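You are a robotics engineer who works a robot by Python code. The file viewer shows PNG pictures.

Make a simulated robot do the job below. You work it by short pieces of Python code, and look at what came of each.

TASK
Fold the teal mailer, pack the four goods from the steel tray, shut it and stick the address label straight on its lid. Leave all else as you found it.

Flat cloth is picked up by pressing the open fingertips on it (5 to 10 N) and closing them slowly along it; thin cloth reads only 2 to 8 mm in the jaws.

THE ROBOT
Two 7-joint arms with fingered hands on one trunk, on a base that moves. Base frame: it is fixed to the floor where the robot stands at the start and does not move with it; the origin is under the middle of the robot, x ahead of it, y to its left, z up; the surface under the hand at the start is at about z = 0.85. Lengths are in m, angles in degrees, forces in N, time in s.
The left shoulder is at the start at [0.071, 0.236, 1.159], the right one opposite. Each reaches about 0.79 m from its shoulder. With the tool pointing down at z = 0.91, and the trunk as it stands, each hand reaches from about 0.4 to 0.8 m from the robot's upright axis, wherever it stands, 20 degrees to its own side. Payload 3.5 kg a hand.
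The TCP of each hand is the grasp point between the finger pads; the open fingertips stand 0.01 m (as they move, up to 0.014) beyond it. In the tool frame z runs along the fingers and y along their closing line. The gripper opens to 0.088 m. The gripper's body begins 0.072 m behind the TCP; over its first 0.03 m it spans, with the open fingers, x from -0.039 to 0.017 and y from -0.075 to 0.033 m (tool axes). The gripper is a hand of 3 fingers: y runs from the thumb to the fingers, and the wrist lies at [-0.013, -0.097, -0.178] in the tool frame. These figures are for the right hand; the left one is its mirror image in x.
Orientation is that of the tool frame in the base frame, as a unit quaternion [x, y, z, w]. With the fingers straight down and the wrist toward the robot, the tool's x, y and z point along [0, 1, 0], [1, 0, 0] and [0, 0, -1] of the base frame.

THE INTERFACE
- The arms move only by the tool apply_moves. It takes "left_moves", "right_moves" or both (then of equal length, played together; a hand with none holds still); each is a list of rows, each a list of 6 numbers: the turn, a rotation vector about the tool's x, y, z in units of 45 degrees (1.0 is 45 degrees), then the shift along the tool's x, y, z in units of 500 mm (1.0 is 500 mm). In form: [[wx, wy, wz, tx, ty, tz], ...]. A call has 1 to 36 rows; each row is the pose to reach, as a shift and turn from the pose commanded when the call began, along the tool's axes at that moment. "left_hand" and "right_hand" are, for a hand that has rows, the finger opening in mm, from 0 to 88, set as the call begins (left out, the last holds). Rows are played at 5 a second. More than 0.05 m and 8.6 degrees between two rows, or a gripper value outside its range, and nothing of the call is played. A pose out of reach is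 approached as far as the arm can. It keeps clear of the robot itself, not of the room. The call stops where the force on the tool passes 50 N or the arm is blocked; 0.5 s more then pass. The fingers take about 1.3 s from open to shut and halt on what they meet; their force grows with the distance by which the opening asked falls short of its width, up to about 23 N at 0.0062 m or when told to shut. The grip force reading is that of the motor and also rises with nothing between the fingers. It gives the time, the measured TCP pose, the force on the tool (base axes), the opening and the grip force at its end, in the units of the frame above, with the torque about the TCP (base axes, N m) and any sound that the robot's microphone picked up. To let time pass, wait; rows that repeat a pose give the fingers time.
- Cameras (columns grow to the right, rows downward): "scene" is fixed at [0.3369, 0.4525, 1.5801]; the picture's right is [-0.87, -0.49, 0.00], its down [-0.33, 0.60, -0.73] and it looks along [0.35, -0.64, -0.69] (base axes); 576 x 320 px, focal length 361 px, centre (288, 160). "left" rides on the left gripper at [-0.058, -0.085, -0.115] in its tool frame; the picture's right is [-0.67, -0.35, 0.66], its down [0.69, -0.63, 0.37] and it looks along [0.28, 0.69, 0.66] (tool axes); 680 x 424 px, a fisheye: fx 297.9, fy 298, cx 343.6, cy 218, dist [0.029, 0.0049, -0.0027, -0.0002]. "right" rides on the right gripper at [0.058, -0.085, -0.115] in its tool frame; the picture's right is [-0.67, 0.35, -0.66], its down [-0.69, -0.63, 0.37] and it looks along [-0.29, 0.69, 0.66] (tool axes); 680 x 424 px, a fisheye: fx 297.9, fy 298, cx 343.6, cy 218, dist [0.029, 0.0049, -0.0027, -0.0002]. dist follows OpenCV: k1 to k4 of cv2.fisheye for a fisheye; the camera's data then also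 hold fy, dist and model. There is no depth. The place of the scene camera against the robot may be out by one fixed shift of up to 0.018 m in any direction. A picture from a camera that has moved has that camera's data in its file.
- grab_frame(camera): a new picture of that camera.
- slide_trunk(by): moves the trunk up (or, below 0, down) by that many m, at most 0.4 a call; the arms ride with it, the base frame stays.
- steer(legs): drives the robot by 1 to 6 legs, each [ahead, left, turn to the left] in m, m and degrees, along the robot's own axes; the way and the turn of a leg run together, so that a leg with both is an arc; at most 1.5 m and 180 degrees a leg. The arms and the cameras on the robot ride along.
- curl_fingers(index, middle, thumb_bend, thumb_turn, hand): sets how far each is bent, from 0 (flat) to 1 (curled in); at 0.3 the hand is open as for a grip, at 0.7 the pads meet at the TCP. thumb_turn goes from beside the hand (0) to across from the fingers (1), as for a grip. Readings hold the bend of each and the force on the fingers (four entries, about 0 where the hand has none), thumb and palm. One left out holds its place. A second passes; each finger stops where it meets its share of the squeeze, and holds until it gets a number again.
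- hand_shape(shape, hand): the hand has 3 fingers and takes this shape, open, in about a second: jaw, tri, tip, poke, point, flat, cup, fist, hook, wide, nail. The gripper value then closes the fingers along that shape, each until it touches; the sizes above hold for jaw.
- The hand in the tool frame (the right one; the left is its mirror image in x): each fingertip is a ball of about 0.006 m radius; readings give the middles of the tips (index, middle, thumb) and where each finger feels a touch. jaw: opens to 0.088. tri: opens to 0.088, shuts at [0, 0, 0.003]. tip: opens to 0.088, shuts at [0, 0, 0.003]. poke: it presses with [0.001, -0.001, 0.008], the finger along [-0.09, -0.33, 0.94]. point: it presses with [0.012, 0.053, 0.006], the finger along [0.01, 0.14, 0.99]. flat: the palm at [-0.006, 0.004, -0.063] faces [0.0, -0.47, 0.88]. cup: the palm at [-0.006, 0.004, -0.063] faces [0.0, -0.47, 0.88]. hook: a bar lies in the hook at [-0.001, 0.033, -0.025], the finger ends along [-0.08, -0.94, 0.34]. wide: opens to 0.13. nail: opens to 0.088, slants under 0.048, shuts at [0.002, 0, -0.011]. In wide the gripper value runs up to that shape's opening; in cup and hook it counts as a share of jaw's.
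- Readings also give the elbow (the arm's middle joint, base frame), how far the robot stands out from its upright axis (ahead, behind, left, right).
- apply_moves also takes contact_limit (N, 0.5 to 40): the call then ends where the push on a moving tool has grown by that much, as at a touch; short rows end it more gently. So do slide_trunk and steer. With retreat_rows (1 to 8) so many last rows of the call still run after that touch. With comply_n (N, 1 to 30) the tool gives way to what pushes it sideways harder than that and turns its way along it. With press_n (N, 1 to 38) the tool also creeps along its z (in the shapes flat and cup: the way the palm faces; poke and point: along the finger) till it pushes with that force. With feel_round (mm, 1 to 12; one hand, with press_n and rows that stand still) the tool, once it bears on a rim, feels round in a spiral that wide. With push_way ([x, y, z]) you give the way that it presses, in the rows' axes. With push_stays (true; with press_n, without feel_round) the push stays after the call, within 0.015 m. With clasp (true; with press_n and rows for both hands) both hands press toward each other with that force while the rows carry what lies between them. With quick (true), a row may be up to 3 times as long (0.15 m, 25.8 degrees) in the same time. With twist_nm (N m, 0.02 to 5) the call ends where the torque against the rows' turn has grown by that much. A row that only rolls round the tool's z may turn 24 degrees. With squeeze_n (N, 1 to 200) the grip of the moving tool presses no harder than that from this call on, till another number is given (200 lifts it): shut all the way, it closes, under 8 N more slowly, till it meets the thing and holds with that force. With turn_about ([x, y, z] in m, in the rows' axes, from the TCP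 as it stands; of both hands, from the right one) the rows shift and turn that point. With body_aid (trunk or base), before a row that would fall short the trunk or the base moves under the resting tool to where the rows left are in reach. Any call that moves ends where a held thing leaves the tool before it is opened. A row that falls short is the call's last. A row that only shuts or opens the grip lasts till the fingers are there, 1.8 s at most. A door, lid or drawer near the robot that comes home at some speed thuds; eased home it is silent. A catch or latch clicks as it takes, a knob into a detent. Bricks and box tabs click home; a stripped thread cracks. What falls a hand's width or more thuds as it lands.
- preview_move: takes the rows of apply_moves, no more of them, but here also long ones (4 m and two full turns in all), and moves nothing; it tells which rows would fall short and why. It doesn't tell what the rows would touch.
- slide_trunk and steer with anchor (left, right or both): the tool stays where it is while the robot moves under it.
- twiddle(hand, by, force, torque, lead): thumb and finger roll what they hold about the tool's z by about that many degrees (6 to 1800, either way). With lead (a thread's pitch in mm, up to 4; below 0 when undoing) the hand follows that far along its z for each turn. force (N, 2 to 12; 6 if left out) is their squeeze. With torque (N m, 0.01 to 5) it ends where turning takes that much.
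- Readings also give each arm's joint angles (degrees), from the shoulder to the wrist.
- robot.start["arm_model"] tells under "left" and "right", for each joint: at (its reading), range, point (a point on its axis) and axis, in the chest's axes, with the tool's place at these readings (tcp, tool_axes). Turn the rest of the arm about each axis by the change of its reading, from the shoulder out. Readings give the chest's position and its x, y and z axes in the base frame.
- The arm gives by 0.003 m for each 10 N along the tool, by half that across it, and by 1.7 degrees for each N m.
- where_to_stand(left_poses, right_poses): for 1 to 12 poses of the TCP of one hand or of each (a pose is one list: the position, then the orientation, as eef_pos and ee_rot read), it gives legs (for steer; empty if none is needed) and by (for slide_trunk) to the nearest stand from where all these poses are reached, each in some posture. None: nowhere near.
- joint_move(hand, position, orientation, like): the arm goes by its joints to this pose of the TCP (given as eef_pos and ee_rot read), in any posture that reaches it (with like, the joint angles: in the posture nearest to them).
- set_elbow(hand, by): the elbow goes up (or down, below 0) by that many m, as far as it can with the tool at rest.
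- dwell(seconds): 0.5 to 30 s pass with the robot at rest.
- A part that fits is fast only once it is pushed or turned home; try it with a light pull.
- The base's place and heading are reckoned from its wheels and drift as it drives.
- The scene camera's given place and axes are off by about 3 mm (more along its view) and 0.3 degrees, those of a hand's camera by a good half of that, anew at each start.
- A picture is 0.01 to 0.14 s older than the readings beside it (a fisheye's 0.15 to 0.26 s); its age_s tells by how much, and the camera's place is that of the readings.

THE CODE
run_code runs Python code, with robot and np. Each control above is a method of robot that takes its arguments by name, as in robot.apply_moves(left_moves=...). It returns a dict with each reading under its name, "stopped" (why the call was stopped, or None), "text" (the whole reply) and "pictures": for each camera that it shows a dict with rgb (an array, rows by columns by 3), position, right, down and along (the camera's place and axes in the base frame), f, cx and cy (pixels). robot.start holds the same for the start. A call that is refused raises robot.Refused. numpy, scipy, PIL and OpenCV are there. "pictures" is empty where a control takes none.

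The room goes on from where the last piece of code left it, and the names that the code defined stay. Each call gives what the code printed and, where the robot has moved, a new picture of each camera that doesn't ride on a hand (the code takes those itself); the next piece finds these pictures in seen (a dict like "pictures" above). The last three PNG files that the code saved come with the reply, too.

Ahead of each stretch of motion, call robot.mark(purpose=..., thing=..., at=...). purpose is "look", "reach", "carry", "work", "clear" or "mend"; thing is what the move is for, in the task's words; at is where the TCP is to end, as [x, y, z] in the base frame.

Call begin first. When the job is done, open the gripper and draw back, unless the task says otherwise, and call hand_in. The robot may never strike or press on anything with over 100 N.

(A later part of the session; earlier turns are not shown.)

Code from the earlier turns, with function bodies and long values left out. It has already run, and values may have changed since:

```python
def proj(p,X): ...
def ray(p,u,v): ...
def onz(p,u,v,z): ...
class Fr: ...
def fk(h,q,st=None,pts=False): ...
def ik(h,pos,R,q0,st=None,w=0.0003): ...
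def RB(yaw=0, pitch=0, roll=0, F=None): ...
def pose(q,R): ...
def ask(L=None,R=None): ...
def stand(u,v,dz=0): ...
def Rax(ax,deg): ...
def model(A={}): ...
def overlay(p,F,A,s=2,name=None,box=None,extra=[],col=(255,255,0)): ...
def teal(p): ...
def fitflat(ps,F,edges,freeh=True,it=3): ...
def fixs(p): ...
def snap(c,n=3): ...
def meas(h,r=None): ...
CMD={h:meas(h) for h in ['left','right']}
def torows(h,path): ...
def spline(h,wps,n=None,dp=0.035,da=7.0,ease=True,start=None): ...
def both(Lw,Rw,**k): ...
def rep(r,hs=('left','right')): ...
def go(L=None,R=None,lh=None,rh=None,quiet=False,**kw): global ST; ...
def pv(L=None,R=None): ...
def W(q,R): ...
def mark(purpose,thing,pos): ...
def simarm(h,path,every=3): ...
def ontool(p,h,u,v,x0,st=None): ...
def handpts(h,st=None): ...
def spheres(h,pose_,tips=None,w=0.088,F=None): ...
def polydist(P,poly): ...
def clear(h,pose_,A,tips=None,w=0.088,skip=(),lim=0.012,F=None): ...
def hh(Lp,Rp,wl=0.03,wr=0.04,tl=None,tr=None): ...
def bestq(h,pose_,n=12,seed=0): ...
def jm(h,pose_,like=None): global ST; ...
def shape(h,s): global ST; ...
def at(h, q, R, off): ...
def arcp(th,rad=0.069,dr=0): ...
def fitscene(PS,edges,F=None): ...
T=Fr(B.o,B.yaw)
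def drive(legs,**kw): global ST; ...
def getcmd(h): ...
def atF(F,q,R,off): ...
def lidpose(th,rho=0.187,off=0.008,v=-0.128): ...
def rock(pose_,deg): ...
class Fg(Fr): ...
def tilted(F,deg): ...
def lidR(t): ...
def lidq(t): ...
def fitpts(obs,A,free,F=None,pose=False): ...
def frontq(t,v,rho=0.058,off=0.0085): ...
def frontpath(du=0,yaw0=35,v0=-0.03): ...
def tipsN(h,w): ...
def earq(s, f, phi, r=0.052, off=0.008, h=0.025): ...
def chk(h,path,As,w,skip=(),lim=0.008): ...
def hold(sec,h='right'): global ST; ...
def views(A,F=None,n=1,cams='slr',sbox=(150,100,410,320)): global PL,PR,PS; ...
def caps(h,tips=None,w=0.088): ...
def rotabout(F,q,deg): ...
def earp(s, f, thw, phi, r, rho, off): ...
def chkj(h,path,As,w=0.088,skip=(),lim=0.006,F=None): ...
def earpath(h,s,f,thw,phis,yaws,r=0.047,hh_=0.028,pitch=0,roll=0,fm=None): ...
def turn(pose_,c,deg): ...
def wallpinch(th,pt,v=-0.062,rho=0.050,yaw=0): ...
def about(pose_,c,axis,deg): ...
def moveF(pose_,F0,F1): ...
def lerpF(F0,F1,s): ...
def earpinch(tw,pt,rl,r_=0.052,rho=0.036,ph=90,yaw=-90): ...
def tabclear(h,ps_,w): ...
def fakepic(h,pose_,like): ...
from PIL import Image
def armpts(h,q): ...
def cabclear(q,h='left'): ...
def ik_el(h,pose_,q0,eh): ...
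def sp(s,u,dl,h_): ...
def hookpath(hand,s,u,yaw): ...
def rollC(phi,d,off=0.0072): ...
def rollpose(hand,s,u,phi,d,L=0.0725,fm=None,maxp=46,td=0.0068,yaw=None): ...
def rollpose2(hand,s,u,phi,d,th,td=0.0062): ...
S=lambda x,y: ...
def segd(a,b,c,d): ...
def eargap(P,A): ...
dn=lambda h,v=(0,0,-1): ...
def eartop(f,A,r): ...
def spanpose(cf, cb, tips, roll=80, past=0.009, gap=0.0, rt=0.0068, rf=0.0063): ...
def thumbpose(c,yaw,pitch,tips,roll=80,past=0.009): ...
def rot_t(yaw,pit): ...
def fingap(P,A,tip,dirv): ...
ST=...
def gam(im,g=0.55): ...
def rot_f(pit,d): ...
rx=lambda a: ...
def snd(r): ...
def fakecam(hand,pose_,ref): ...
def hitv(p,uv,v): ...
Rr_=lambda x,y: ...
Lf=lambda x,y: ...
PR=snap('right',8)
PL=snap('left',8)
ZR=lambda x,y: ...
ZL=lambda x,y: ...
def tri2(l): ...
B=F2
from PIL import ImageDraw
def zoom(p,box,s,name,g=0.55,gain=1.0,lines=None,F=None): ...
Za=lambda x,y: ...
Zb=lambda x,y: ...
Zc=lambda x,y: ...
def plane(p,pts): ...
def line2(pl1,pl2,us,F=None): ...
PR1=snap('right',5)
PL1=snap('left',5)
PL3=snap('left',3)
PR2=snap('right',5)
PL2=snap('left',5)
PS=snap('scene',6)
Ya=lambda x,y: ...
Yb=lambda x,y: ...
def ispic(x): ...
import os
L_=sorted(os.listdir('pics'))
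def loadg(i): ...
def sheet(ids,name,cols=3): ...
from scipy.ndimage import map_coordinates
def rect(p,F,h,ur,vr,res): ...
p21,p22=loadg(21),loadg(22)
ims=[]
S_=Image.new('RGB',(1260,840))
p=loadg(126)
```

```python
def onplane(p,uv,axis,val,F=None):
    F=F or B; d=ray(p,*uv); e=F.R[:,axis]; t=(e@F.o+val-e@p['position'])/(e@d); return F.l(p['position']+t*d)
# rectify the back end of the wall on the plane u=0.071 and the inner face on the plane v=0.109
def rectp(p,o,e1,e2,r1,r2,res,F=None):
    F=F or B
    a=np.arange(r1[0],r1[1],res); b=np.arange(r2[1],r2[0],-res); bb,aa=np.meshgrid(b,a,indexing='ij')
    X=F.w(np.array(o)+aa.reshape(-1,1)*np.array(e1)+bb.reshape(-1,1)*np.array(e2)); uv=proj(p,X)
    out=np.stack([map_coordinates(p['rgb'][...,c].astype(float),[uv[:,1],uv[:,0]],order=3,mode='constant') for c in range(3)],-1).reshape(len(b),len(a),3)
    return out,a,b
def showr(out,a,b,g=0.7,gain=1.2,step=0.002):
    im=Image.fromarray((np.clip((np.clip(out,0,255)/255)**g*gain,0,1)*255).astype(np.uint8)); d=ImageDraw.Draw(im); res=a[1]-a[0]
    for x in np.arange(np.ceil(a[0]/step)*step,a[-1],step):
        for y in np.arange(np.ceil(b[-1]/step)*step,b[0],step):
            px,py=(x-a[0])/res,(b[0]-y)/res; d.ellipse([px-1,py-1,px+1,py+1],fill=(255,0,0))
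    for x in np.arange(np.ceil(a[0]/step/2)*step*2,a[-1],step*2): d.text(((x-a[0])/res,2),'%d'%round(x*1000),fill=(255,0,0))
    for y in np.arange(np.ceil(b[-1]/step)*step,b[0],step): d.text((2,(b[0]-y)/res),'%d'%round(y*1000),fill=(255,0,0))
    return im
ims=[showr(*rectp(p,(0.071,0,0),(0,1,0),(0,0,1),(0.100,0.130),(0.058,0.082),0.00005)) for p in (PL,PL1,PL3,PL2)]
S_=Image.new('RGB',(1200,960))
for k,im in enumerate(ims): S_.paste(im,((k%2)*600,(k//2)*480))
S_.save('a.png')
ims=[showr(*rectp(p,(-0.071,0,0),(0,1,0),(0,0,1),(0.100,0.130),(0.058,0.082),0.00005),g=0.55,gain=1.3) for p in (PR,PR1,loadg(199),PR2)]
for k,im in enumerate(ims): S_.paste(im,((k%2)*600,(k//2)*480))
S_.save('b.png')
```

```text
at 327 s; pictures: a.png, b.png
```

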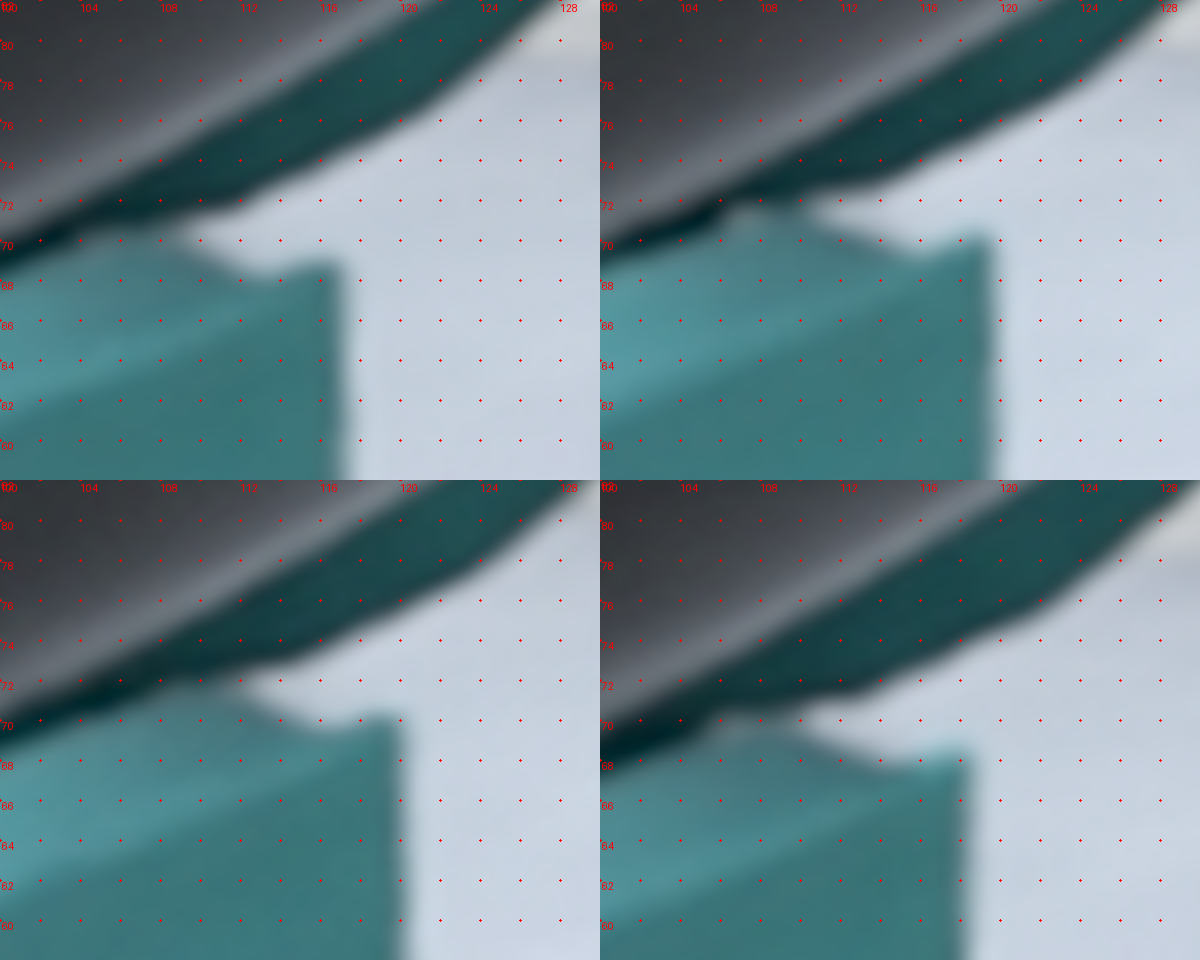

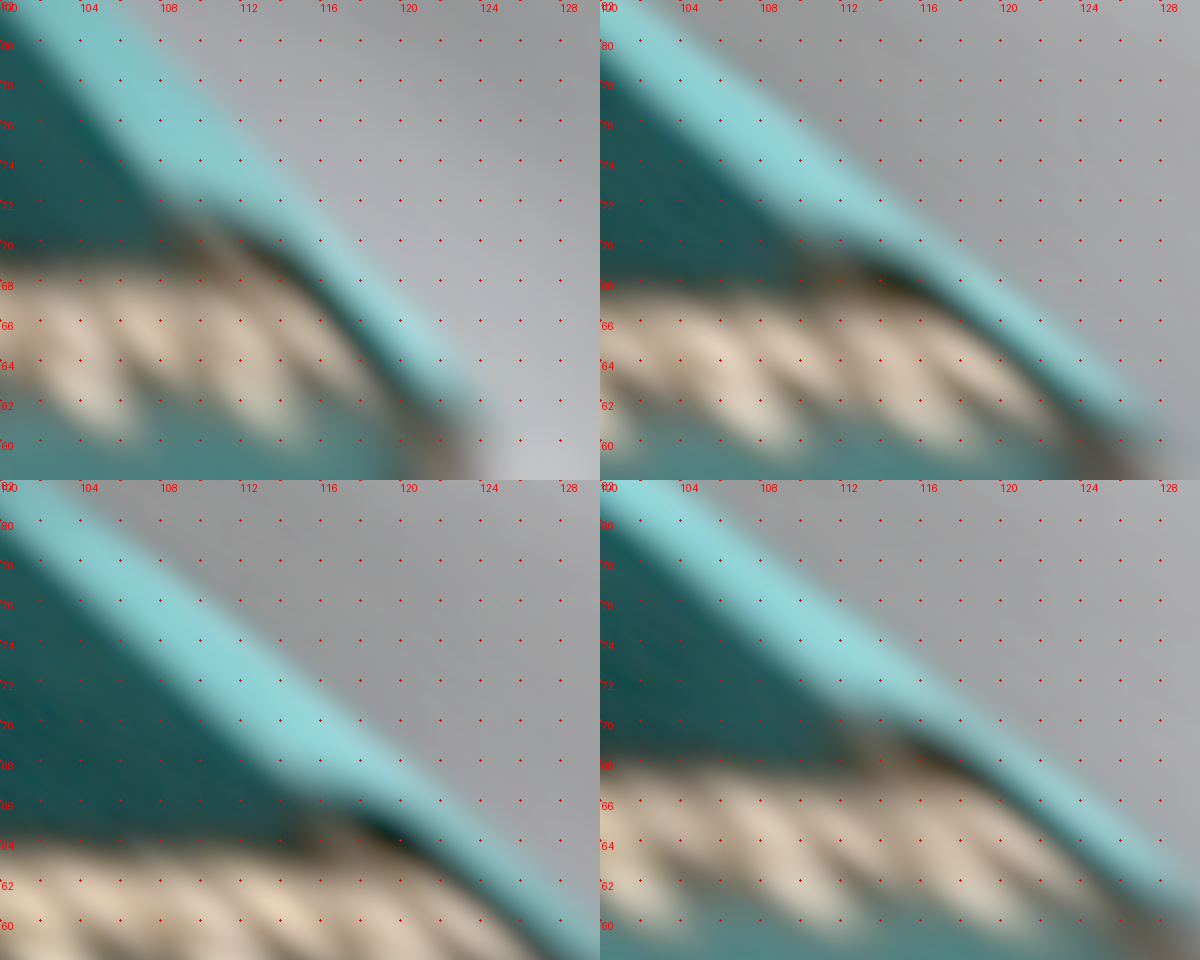

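```python
sc=sorted([(int(f.split('_')[0]),f[:-4]) for f in L_ if f.endswith('_scene.png')]); print(sc[-16:])
def lds(names): return np.mean([np.asarray(Image.open('pics/'+n+'.png').convert('L'),float) for n in names],0)
bef=lds([n for k,n in sc if 969<=k<=976]); now=np.asarray(Image.fromarray(PS['rgb']).convert('L'),float)
def anag(a,b,box,s,name,g=0.6):
    im=np.stack([a,b,b],-1); im=(np.clip(im/255,0,1)**g*255).astype(np.uint8); im=Image.fromarray(im).crop(box); im.resize((im.width*s,im.height*s),Image.BICUBIC).save(name)
anag(bef,now,(200,105,390,300),5,'a.png')
gl=lambda p:np.asarray(Image.fromarray(p['rgb']).convert('L'),float)
anag(gl(PL3),gl(PL2),(190,0,520,370),3,'b.png')
for p in (PL,PL1,PL3,PL2): print(B.l(p['position']).round(4),(p['along']@B.R).round(4),(p['right']@B.R).round(4))
```

```text
[(971, '971_scene'), (972, '972_scene'), (973, '973_scene'), (974, '974_scene'), (975, '975_scene'), (976, '976_scene'), (989, '989_scene'), (1001, '1001_scene'), (1003, '1003_scene'), (1019, '1019_scene'), (1020, '1020_scene'), (1021, '1021_scene'), (1022, '1022_scene'), (1023, '1023_scene'), (1024, '1024_scene'), (1025, '1025_scene')]
[-0.0717  0.2069  0.1073] [ 0.4047 -0.7394 -0.538 ] [-0.4719  0.335  -0.8156]
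[-0.0721  0.209   0.1078] [ 0.4088 -0.7385 -0.536 ] [-0.4708  0.3326 -0.8172]
[-0.0706  0.2085  0.1082] [ 0.4049 -0.7395 -0.5378] [-0.4706  0.3358 -0.8161]
[-0.0733  0.2069  0.1066] [ 0.4045 -0.7397 -0.5377] [-0.4702  0.336  -0.816 ]
at 327 s; pictures: a.png, b.png
```

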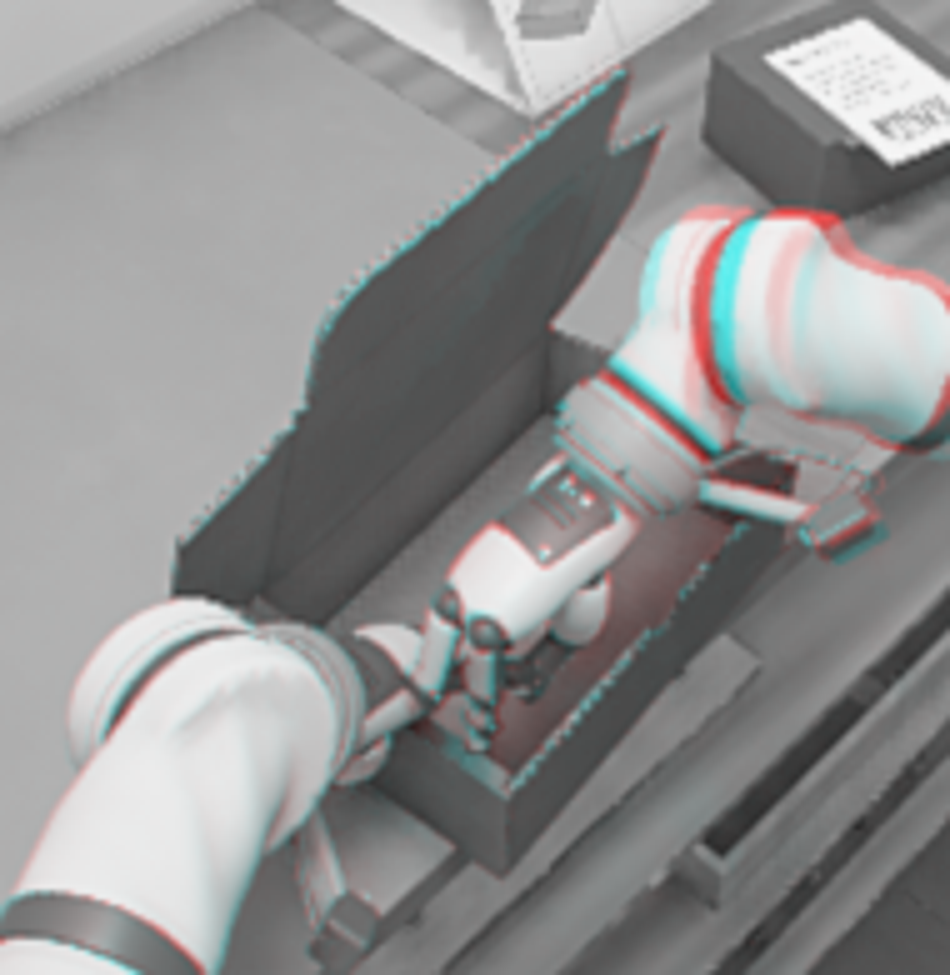

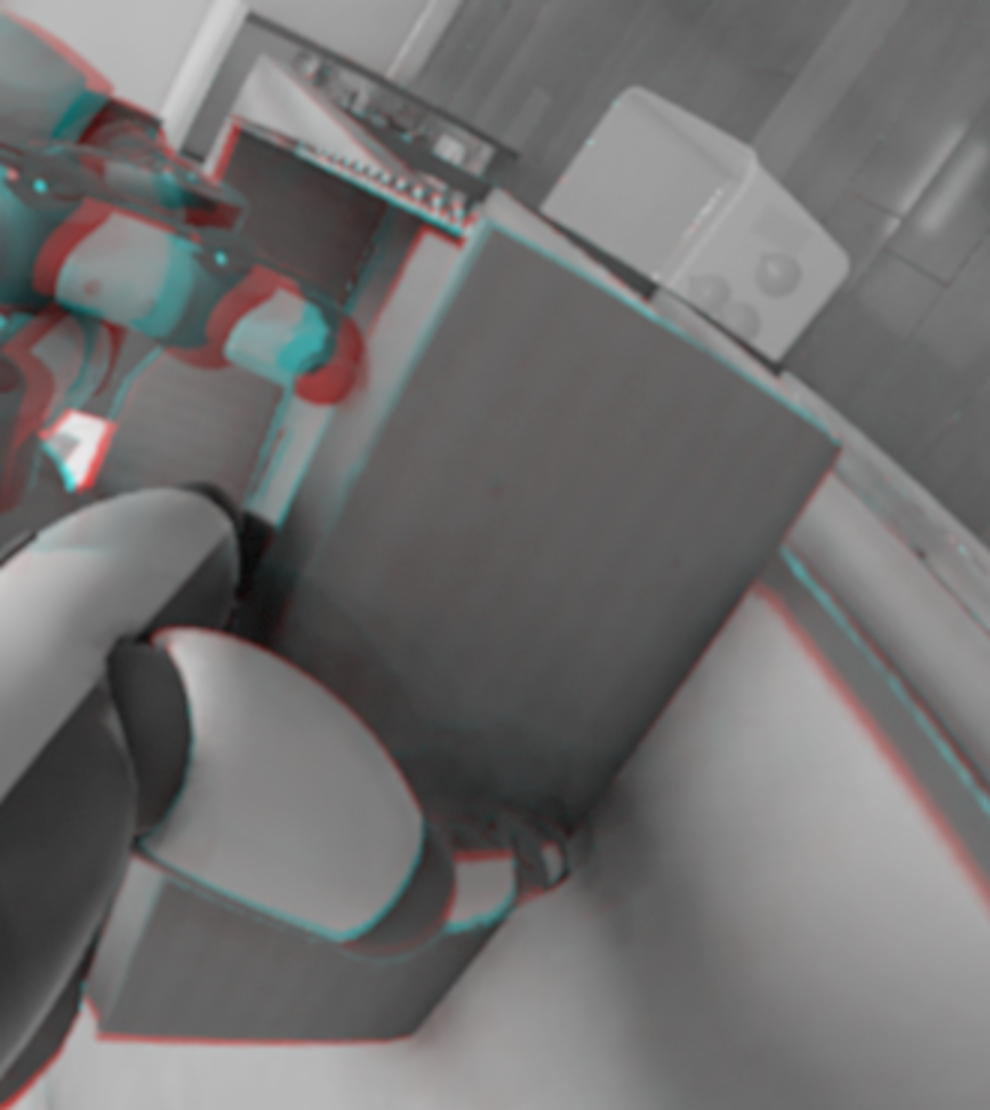

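```python
def brief(r,h='left'):
    p,R_=meas(h,r); tp=B.l(p+np.array(r[h+'_fingertips'])@R_.T)
    print('t',r['time'],'w',r[h+'_gripper_width'],'ff',r[h+'_finger forces'],'tips v',tp[:,1].round(4),'F',(np.array(r[h+'_force'])@B.R).round(1),'| other F',(np.array(r[('right' if h=='left' else 'left')+'_force'])@B.R).round(1),'stop',r['stopped'])
    xs=[l for l in r['text'].split('\n') if any(w in l.lower() for w in ('sound','click','heard','thud','crack'))]
    if xs: print('SOUND',xs)
    snd(r)
mark('work','teal mailer: check left tabs',CMD['left'][0])
r=go(L=[CMD['left']]*3,lh=15,quiet=True); brief(r); rep(r)
PR4=snap('right',5); PL4=snap('left',5)
anag(gl(PL2),gl(PL4),(190,0,520,370),3,'b.png'); anag(gl(PR2),gl(PR4),(215,235,455,424),5,'a.png',0.45)
```

```text
t 328.6 w 0.0125 ff [0.5, 0.1, 0.0, 0.1, 0.1, 0.0] tips v [0.104  0.1032 0.1277] F [-0.3 -0.5  0.2] | other F [ 1.  -0.8 33.3] stop None
L tcp [0.0076 0.1159 0.0135] err [-0.2  0.8 -0.5] F [-0.3 -0.5  0.2] w 0.0125 g 0.0 ff [0.5, 0.1, 0.0, 0.1, 0.1, 0.0] 
   tips [[0.0018, 0.104, 0.009], [0.0162, 0.1032, 0.0132], [0.0093, 0.1277, 0.0115]] q [62, 45, -58, 98, 92, -57, -18] elb [-0.16  0.47  0.19]
R tcp [-0.0502  0.1076  0.0787] err [-0.2  0.4  0.1] F [ 1.  -0.8 33.3] w 0.0001 g 0.0 ff [34.1, 0.0, 0.0, 0.0, 0.0, 0.0] 
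   tips [[-0.0524, 0.1078, 0.0766], [-0.0426, 0.0887, 0.1132], [-0.0563, 0.0933, 0.1105]] q [47, 24, -30, 100, 99, -80, -5] elb [-0.26 -0.22  0.1 ]
t 328.6 | left_touch: [[-0.0057, 0.0071, 0.0027], -, -] | right_touch: [[-0.0011, 0.0014, 0.0073], -, -] | left joints allow a turn about the tool's z of: [140.0, -120.0]
at 329 s; pictures: scene, b.png, a.png
```

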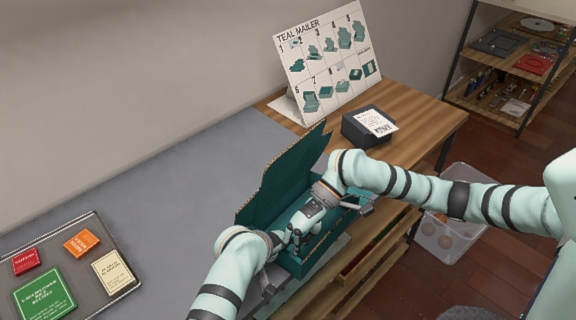

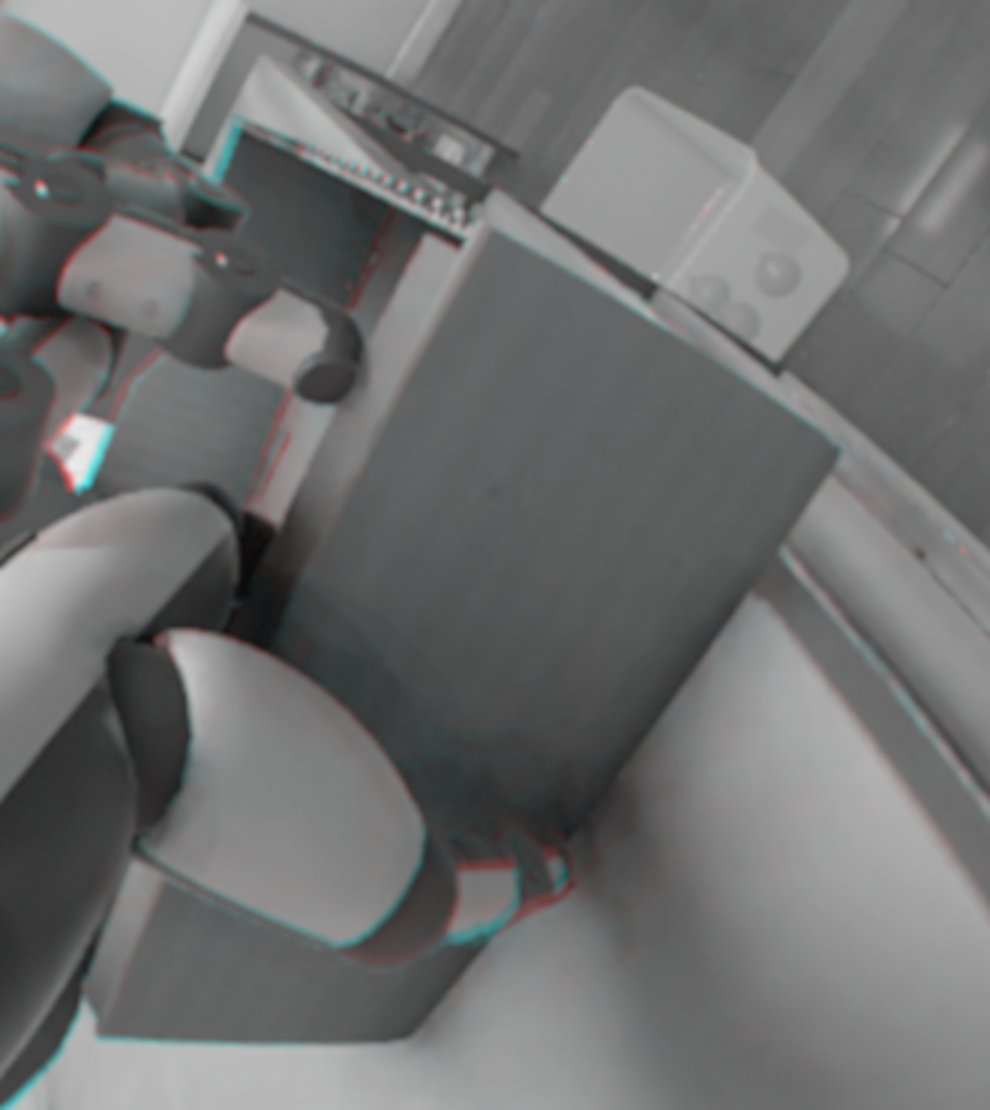

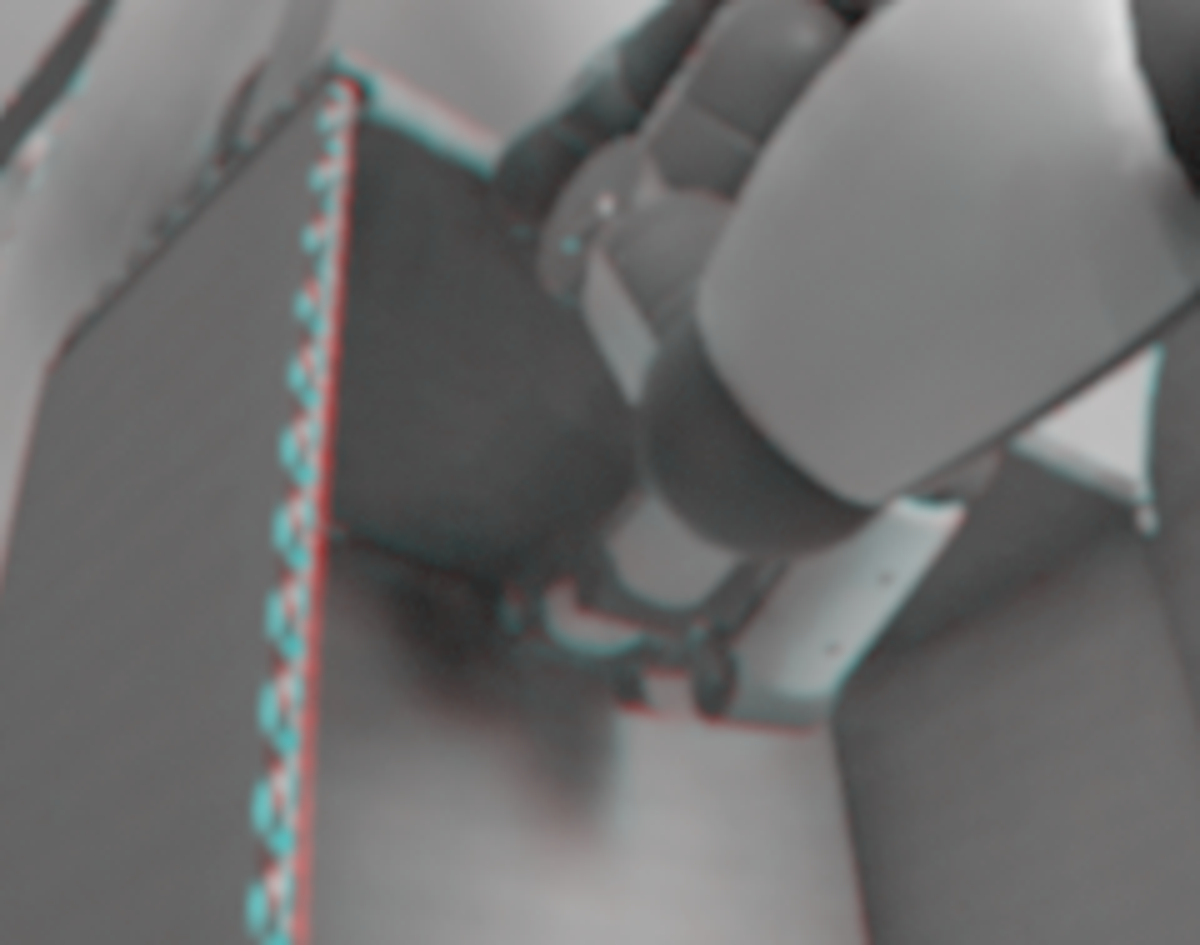

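```python
sheet([19,20,23,24],'a.png',2); sheet([53,67,69,73],'b.png',2)
p=loadg(51)
Q=np.array([T.l(onz(p,*x,0.852)) for x in [(120,314),(158,282),(217,235),(253,209)]]); d=Q[-1]-Q[0]; yaw=np.degrees(np.arctan2(d[1],d[0])); print(Q.round(4),yaw)
Fq=Fr(T.w(Q.mean(0)*[1,1,0]),T.yaw+yaw)
out,a,b=rectp(p,(0,0,0),(0,-1,0),(1,0,0),(-0.015,0.17),(-0.03,0.09),0.00015,F=Fq)
showr(np.clip((out-np.array([30,90,90]))*1.8,0,255),a,b,1,1,step=0.005).save('c.png'); print(Fq.l(p['position']))
```

```text
[[-0.2454 -0.106   0.    ]
 [-0.2145 -0.1073  0.    ]
 [-0.1663 -0.1093  0.    ]
 [-0.1352 -0.1113  0.    ]] -2.7566775579151512
[-0.0212773  -0.08544722  0.1736    ]
at 329 s; pictures: a.png, b.png, c.png
```

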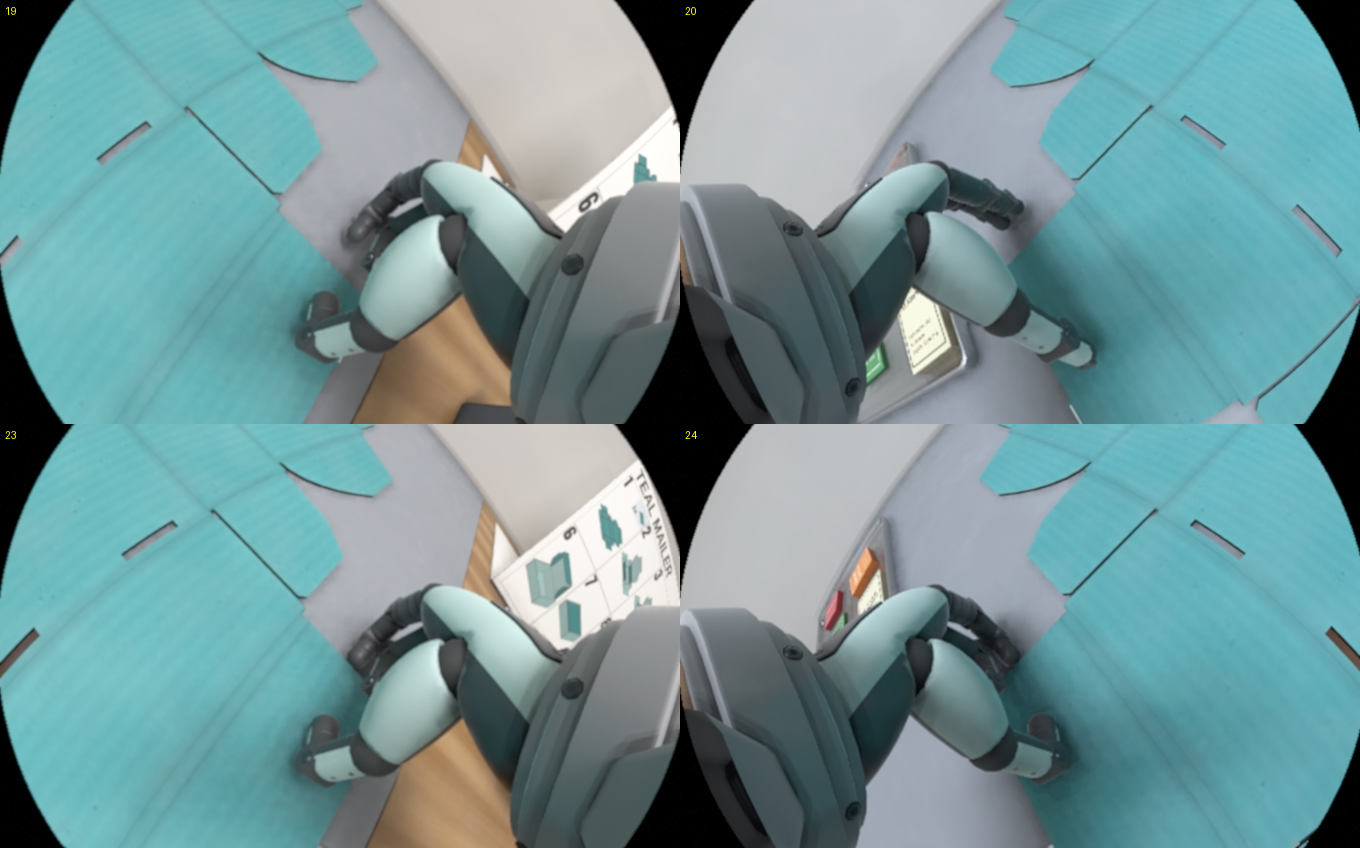

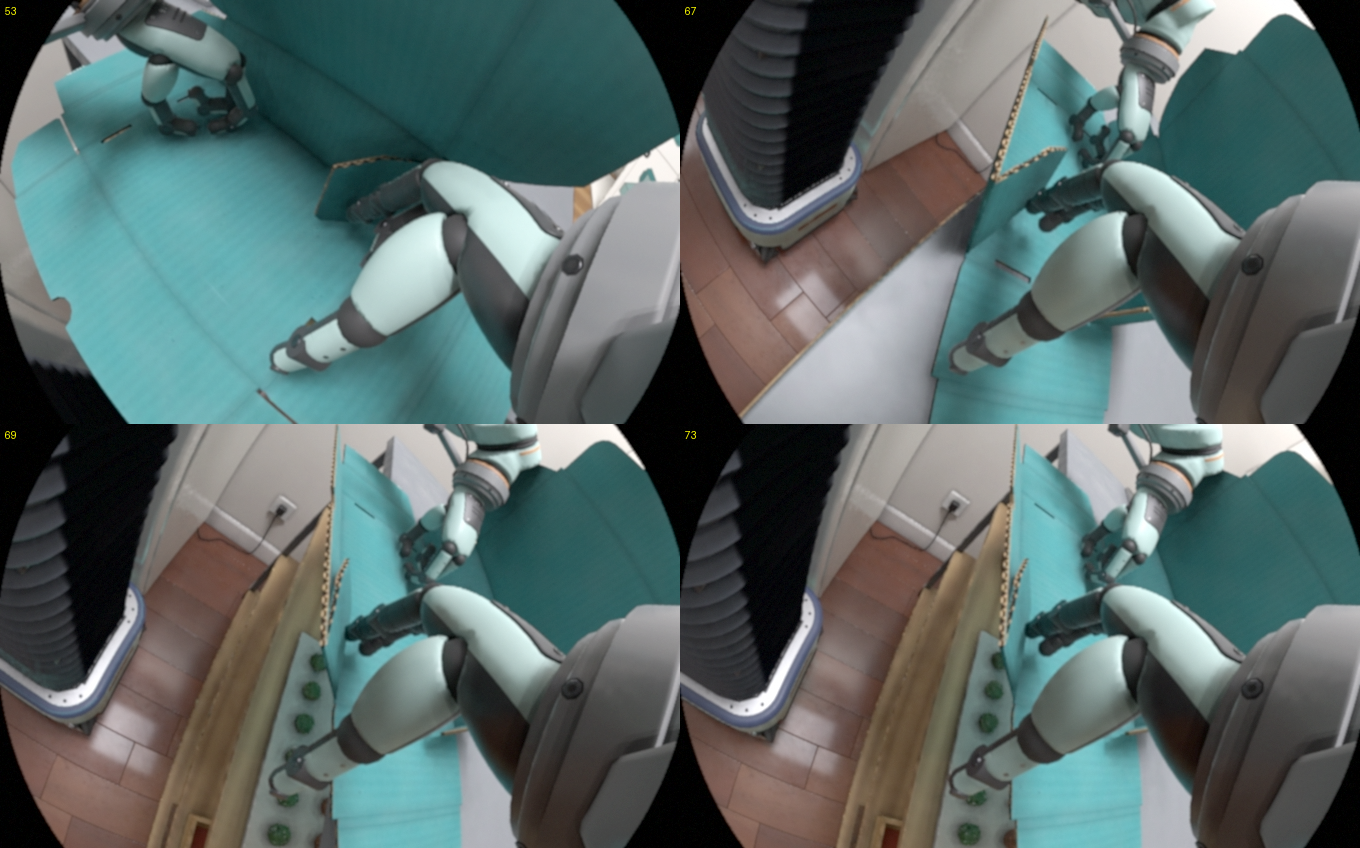

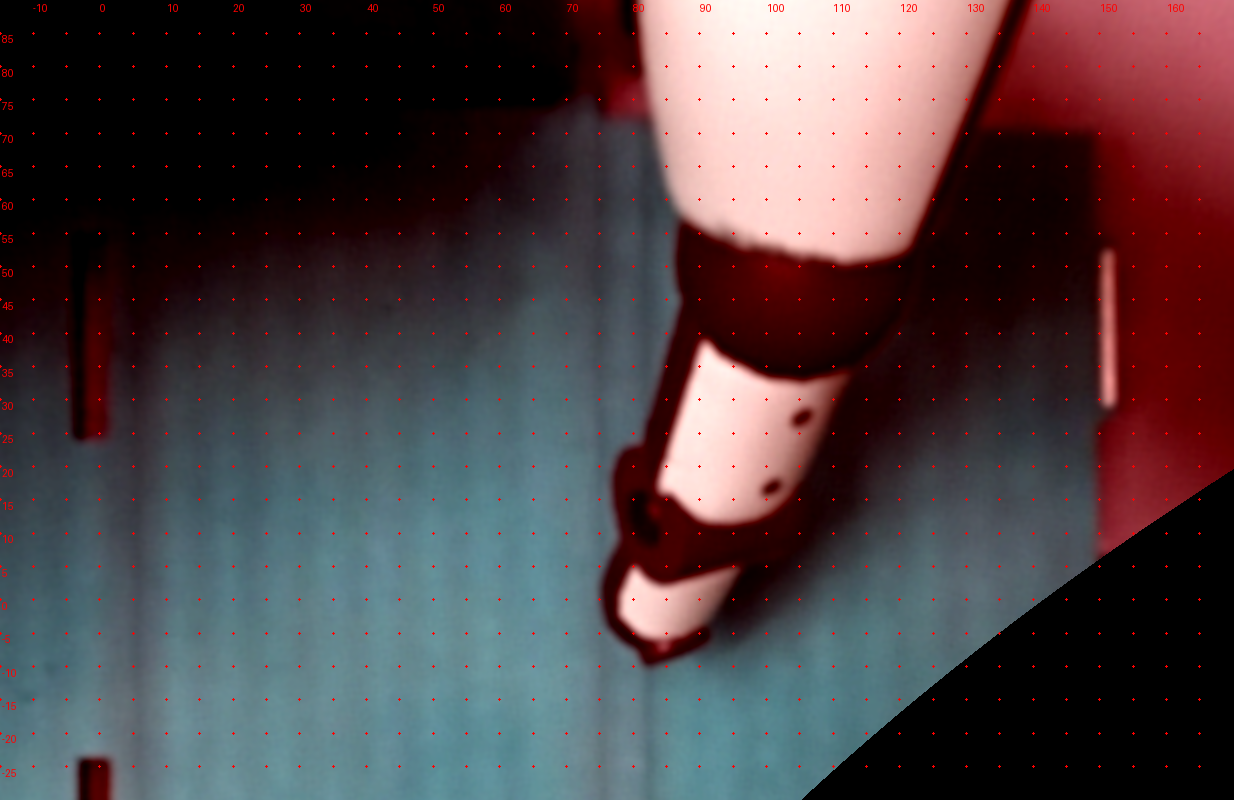

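```python
PR4=snap('right',16)
ims=[showr(*rectp(p,(0,0,0.001),(1,0,0),(0,1,0),(-0.085,0.035),(0.098,0.122),0.0001),g=0.45,gain=1.7) for p in (PR,PR1,loadg(199),PR2,PR4)]
S_=Image.new('RGB',(1200,240*5))
for k,im in enumerate(ims): S_.paste(im,(0,k*240))
S_.save('a.png')
```

```text
at 329 s; pictures: a.png
```

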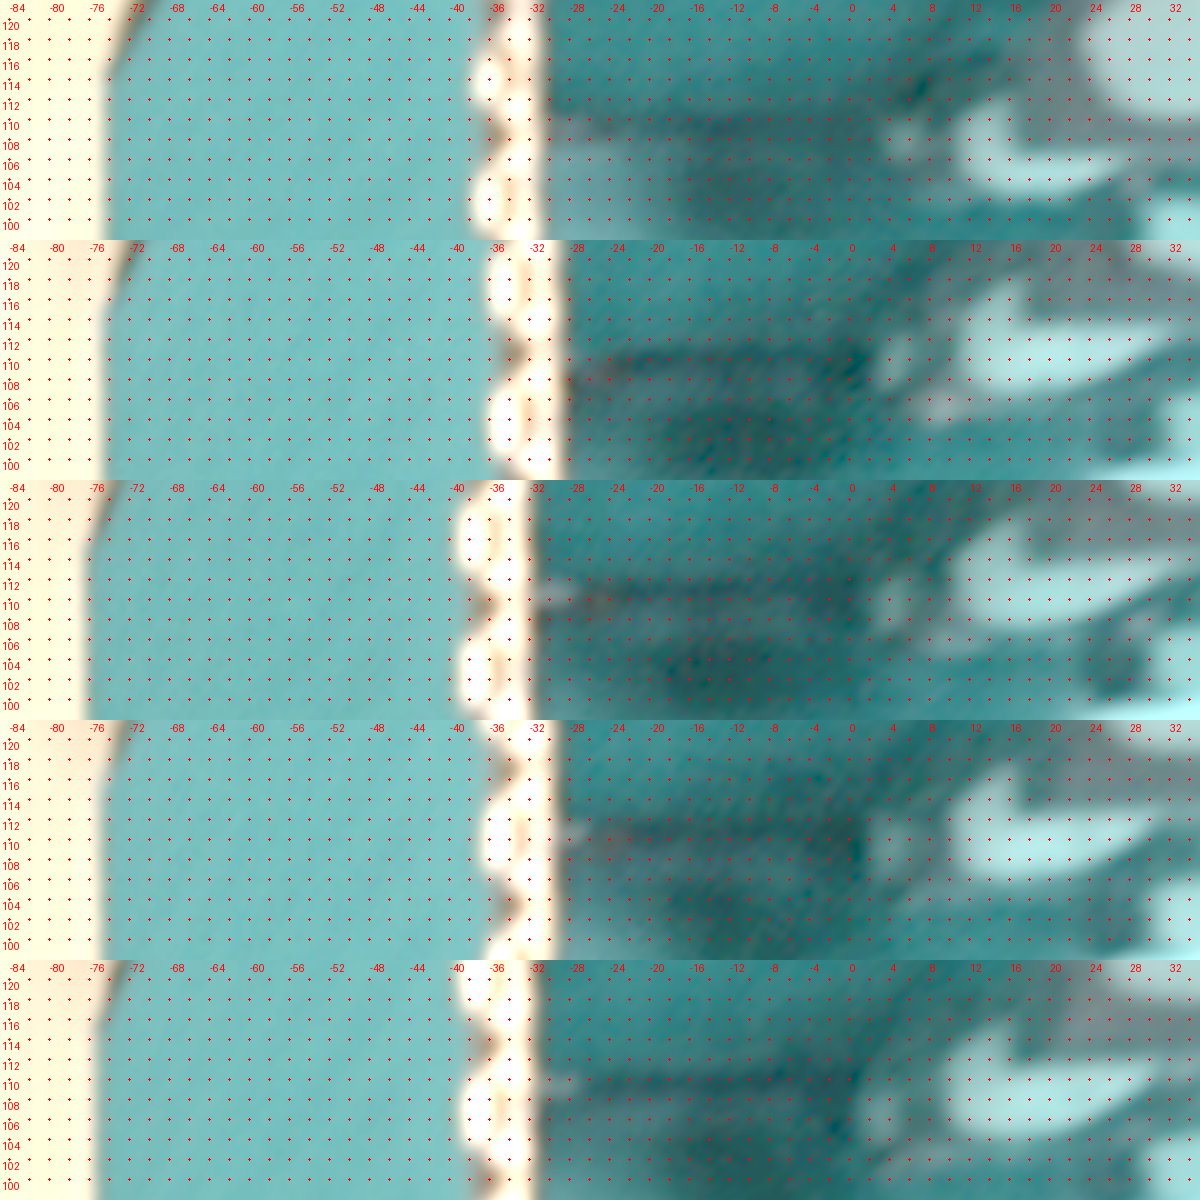

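```python
def flatF(p,pts,s):
    Q=np.array([T.l(onz(p,*x,0.8527)) for x in pts]); d=Q[-1]-Q[0]; yaw=np.degrees(np.arctan2(d[1],d[0]))
    return Fr(T.w(Q[-1]*[1,1,0]),T.yaw+yaw)
p=loadg(20); Fq=flatF(p,[(659,253),(616,207),(543,147),(502,118)],1)
out,a,b=rectp(p,(0,0,0.0007),(0,-1,0),(1,0,0),(-0.09,0.02),(0.01,0.115),0.00012,F=Fq)
showr(np.clip((out-np.array([30,90,90]))*1.8,0,255),a,b,1,1,step=0.005).save('a.png'); print(Fq.l(p['position']))
p=p22; Fq=flatF(p,[(565,190),(523,148),(470,98),(441,76)],1)
out,a,b=rectp(p,(0,0,0.0007),(0,-1,0),(1,0,0),(-0.09,0.02),(-0.215,-0.115),0.00012,F=Fq)
showr(np.clip((out-np.array([30,90,90]))*1.8,0,255),a,b,1,1,step=0.005).save('b.png'); print(Fq.l(p['position']))
p=loadg(7); Fq=flatF(p,[(469,398),(407,381),(334,355),(301,342)],1)
out,a,b=rectp(p,(0,0,0.0007),(0,-1,0),(1,0,0),(-0.01,0.24),(-0.21,0.04),0.0003,F=Fq)
showr(np.clip((out-np.array([30,90,90]))*1.8,0,255),a,b,1,1,step=0.01).save('c.png'); print(Fq.l(p['position']))
```

```text
[-0.08830861  0.05748185  0.1487    ]
[-0.14659218  0.04055878  0.1423    ]
[-0.14268142 -0.02681634  0.1253    ]
at 329 s; pictures: a.png, b.png, c.png
```

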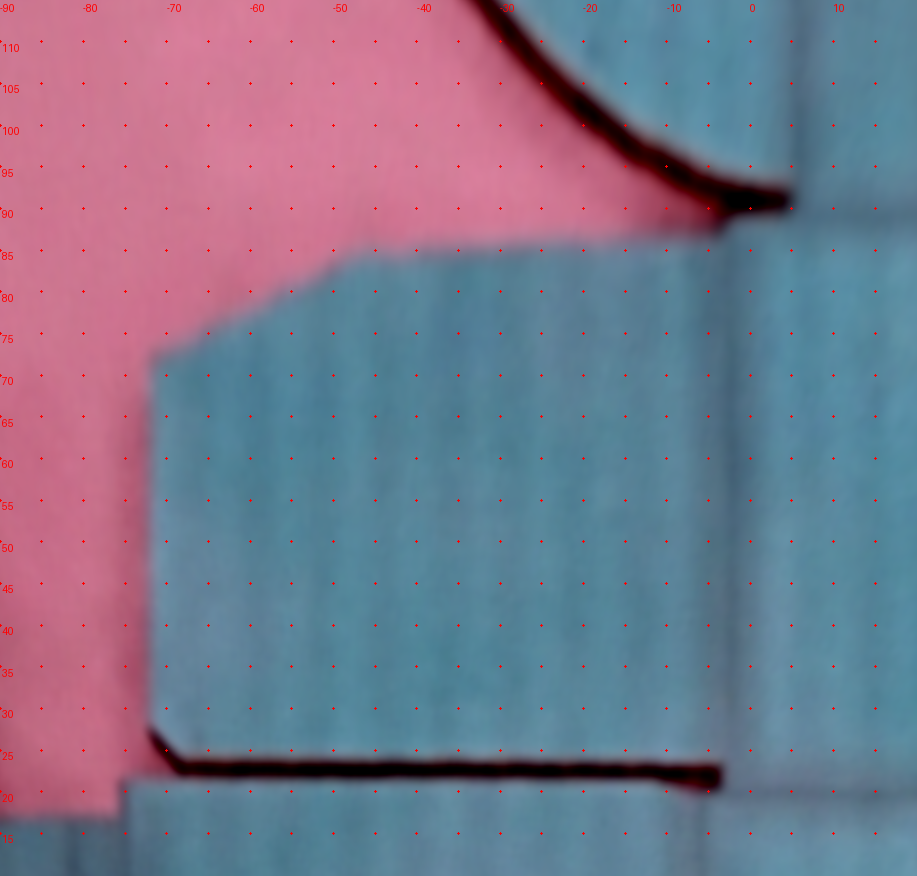

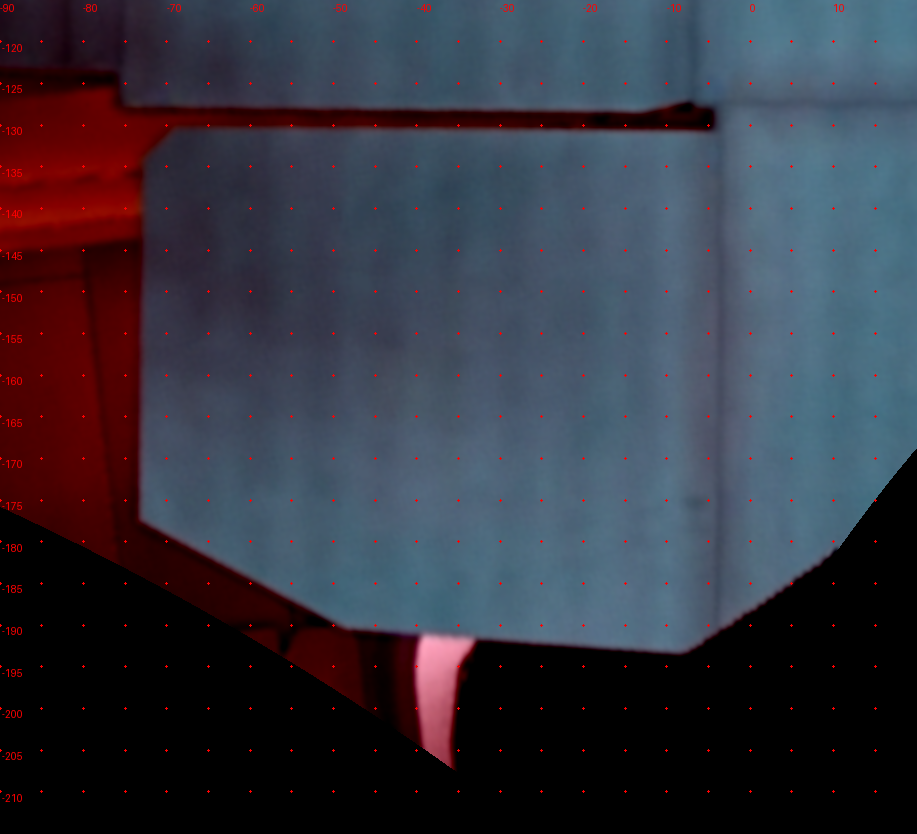

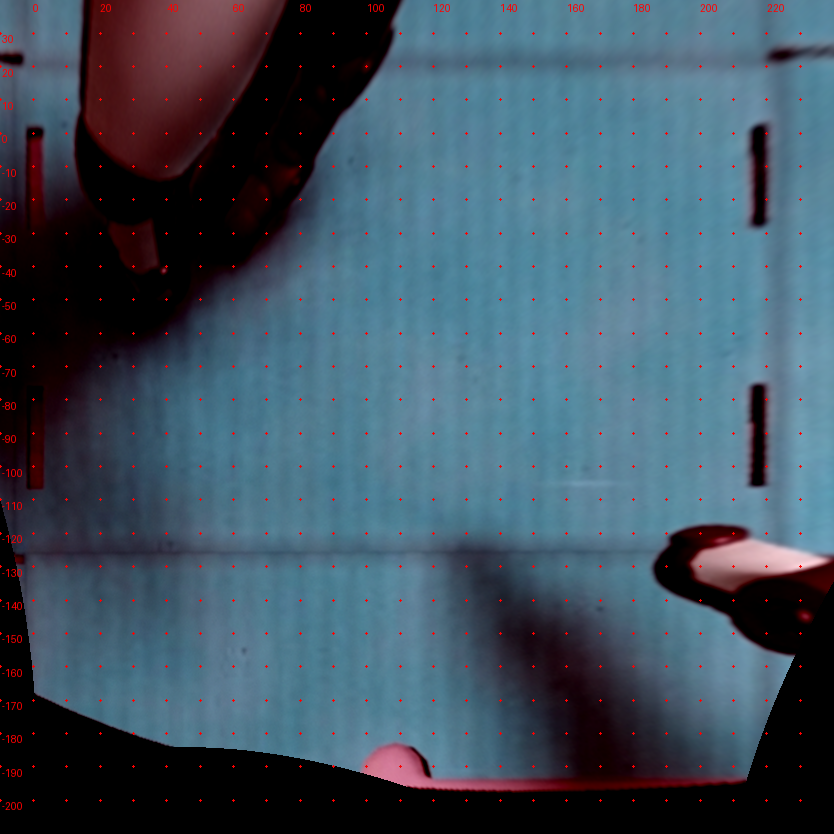

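```python
sheet([129,131,137,145],'a.png',2); sheet([146,153,160,163],'b.png',2); sheet([173,175,177,181],'c.png',2)
```

```text
at 329 s; pictures: a.png, b.png, c.png
```

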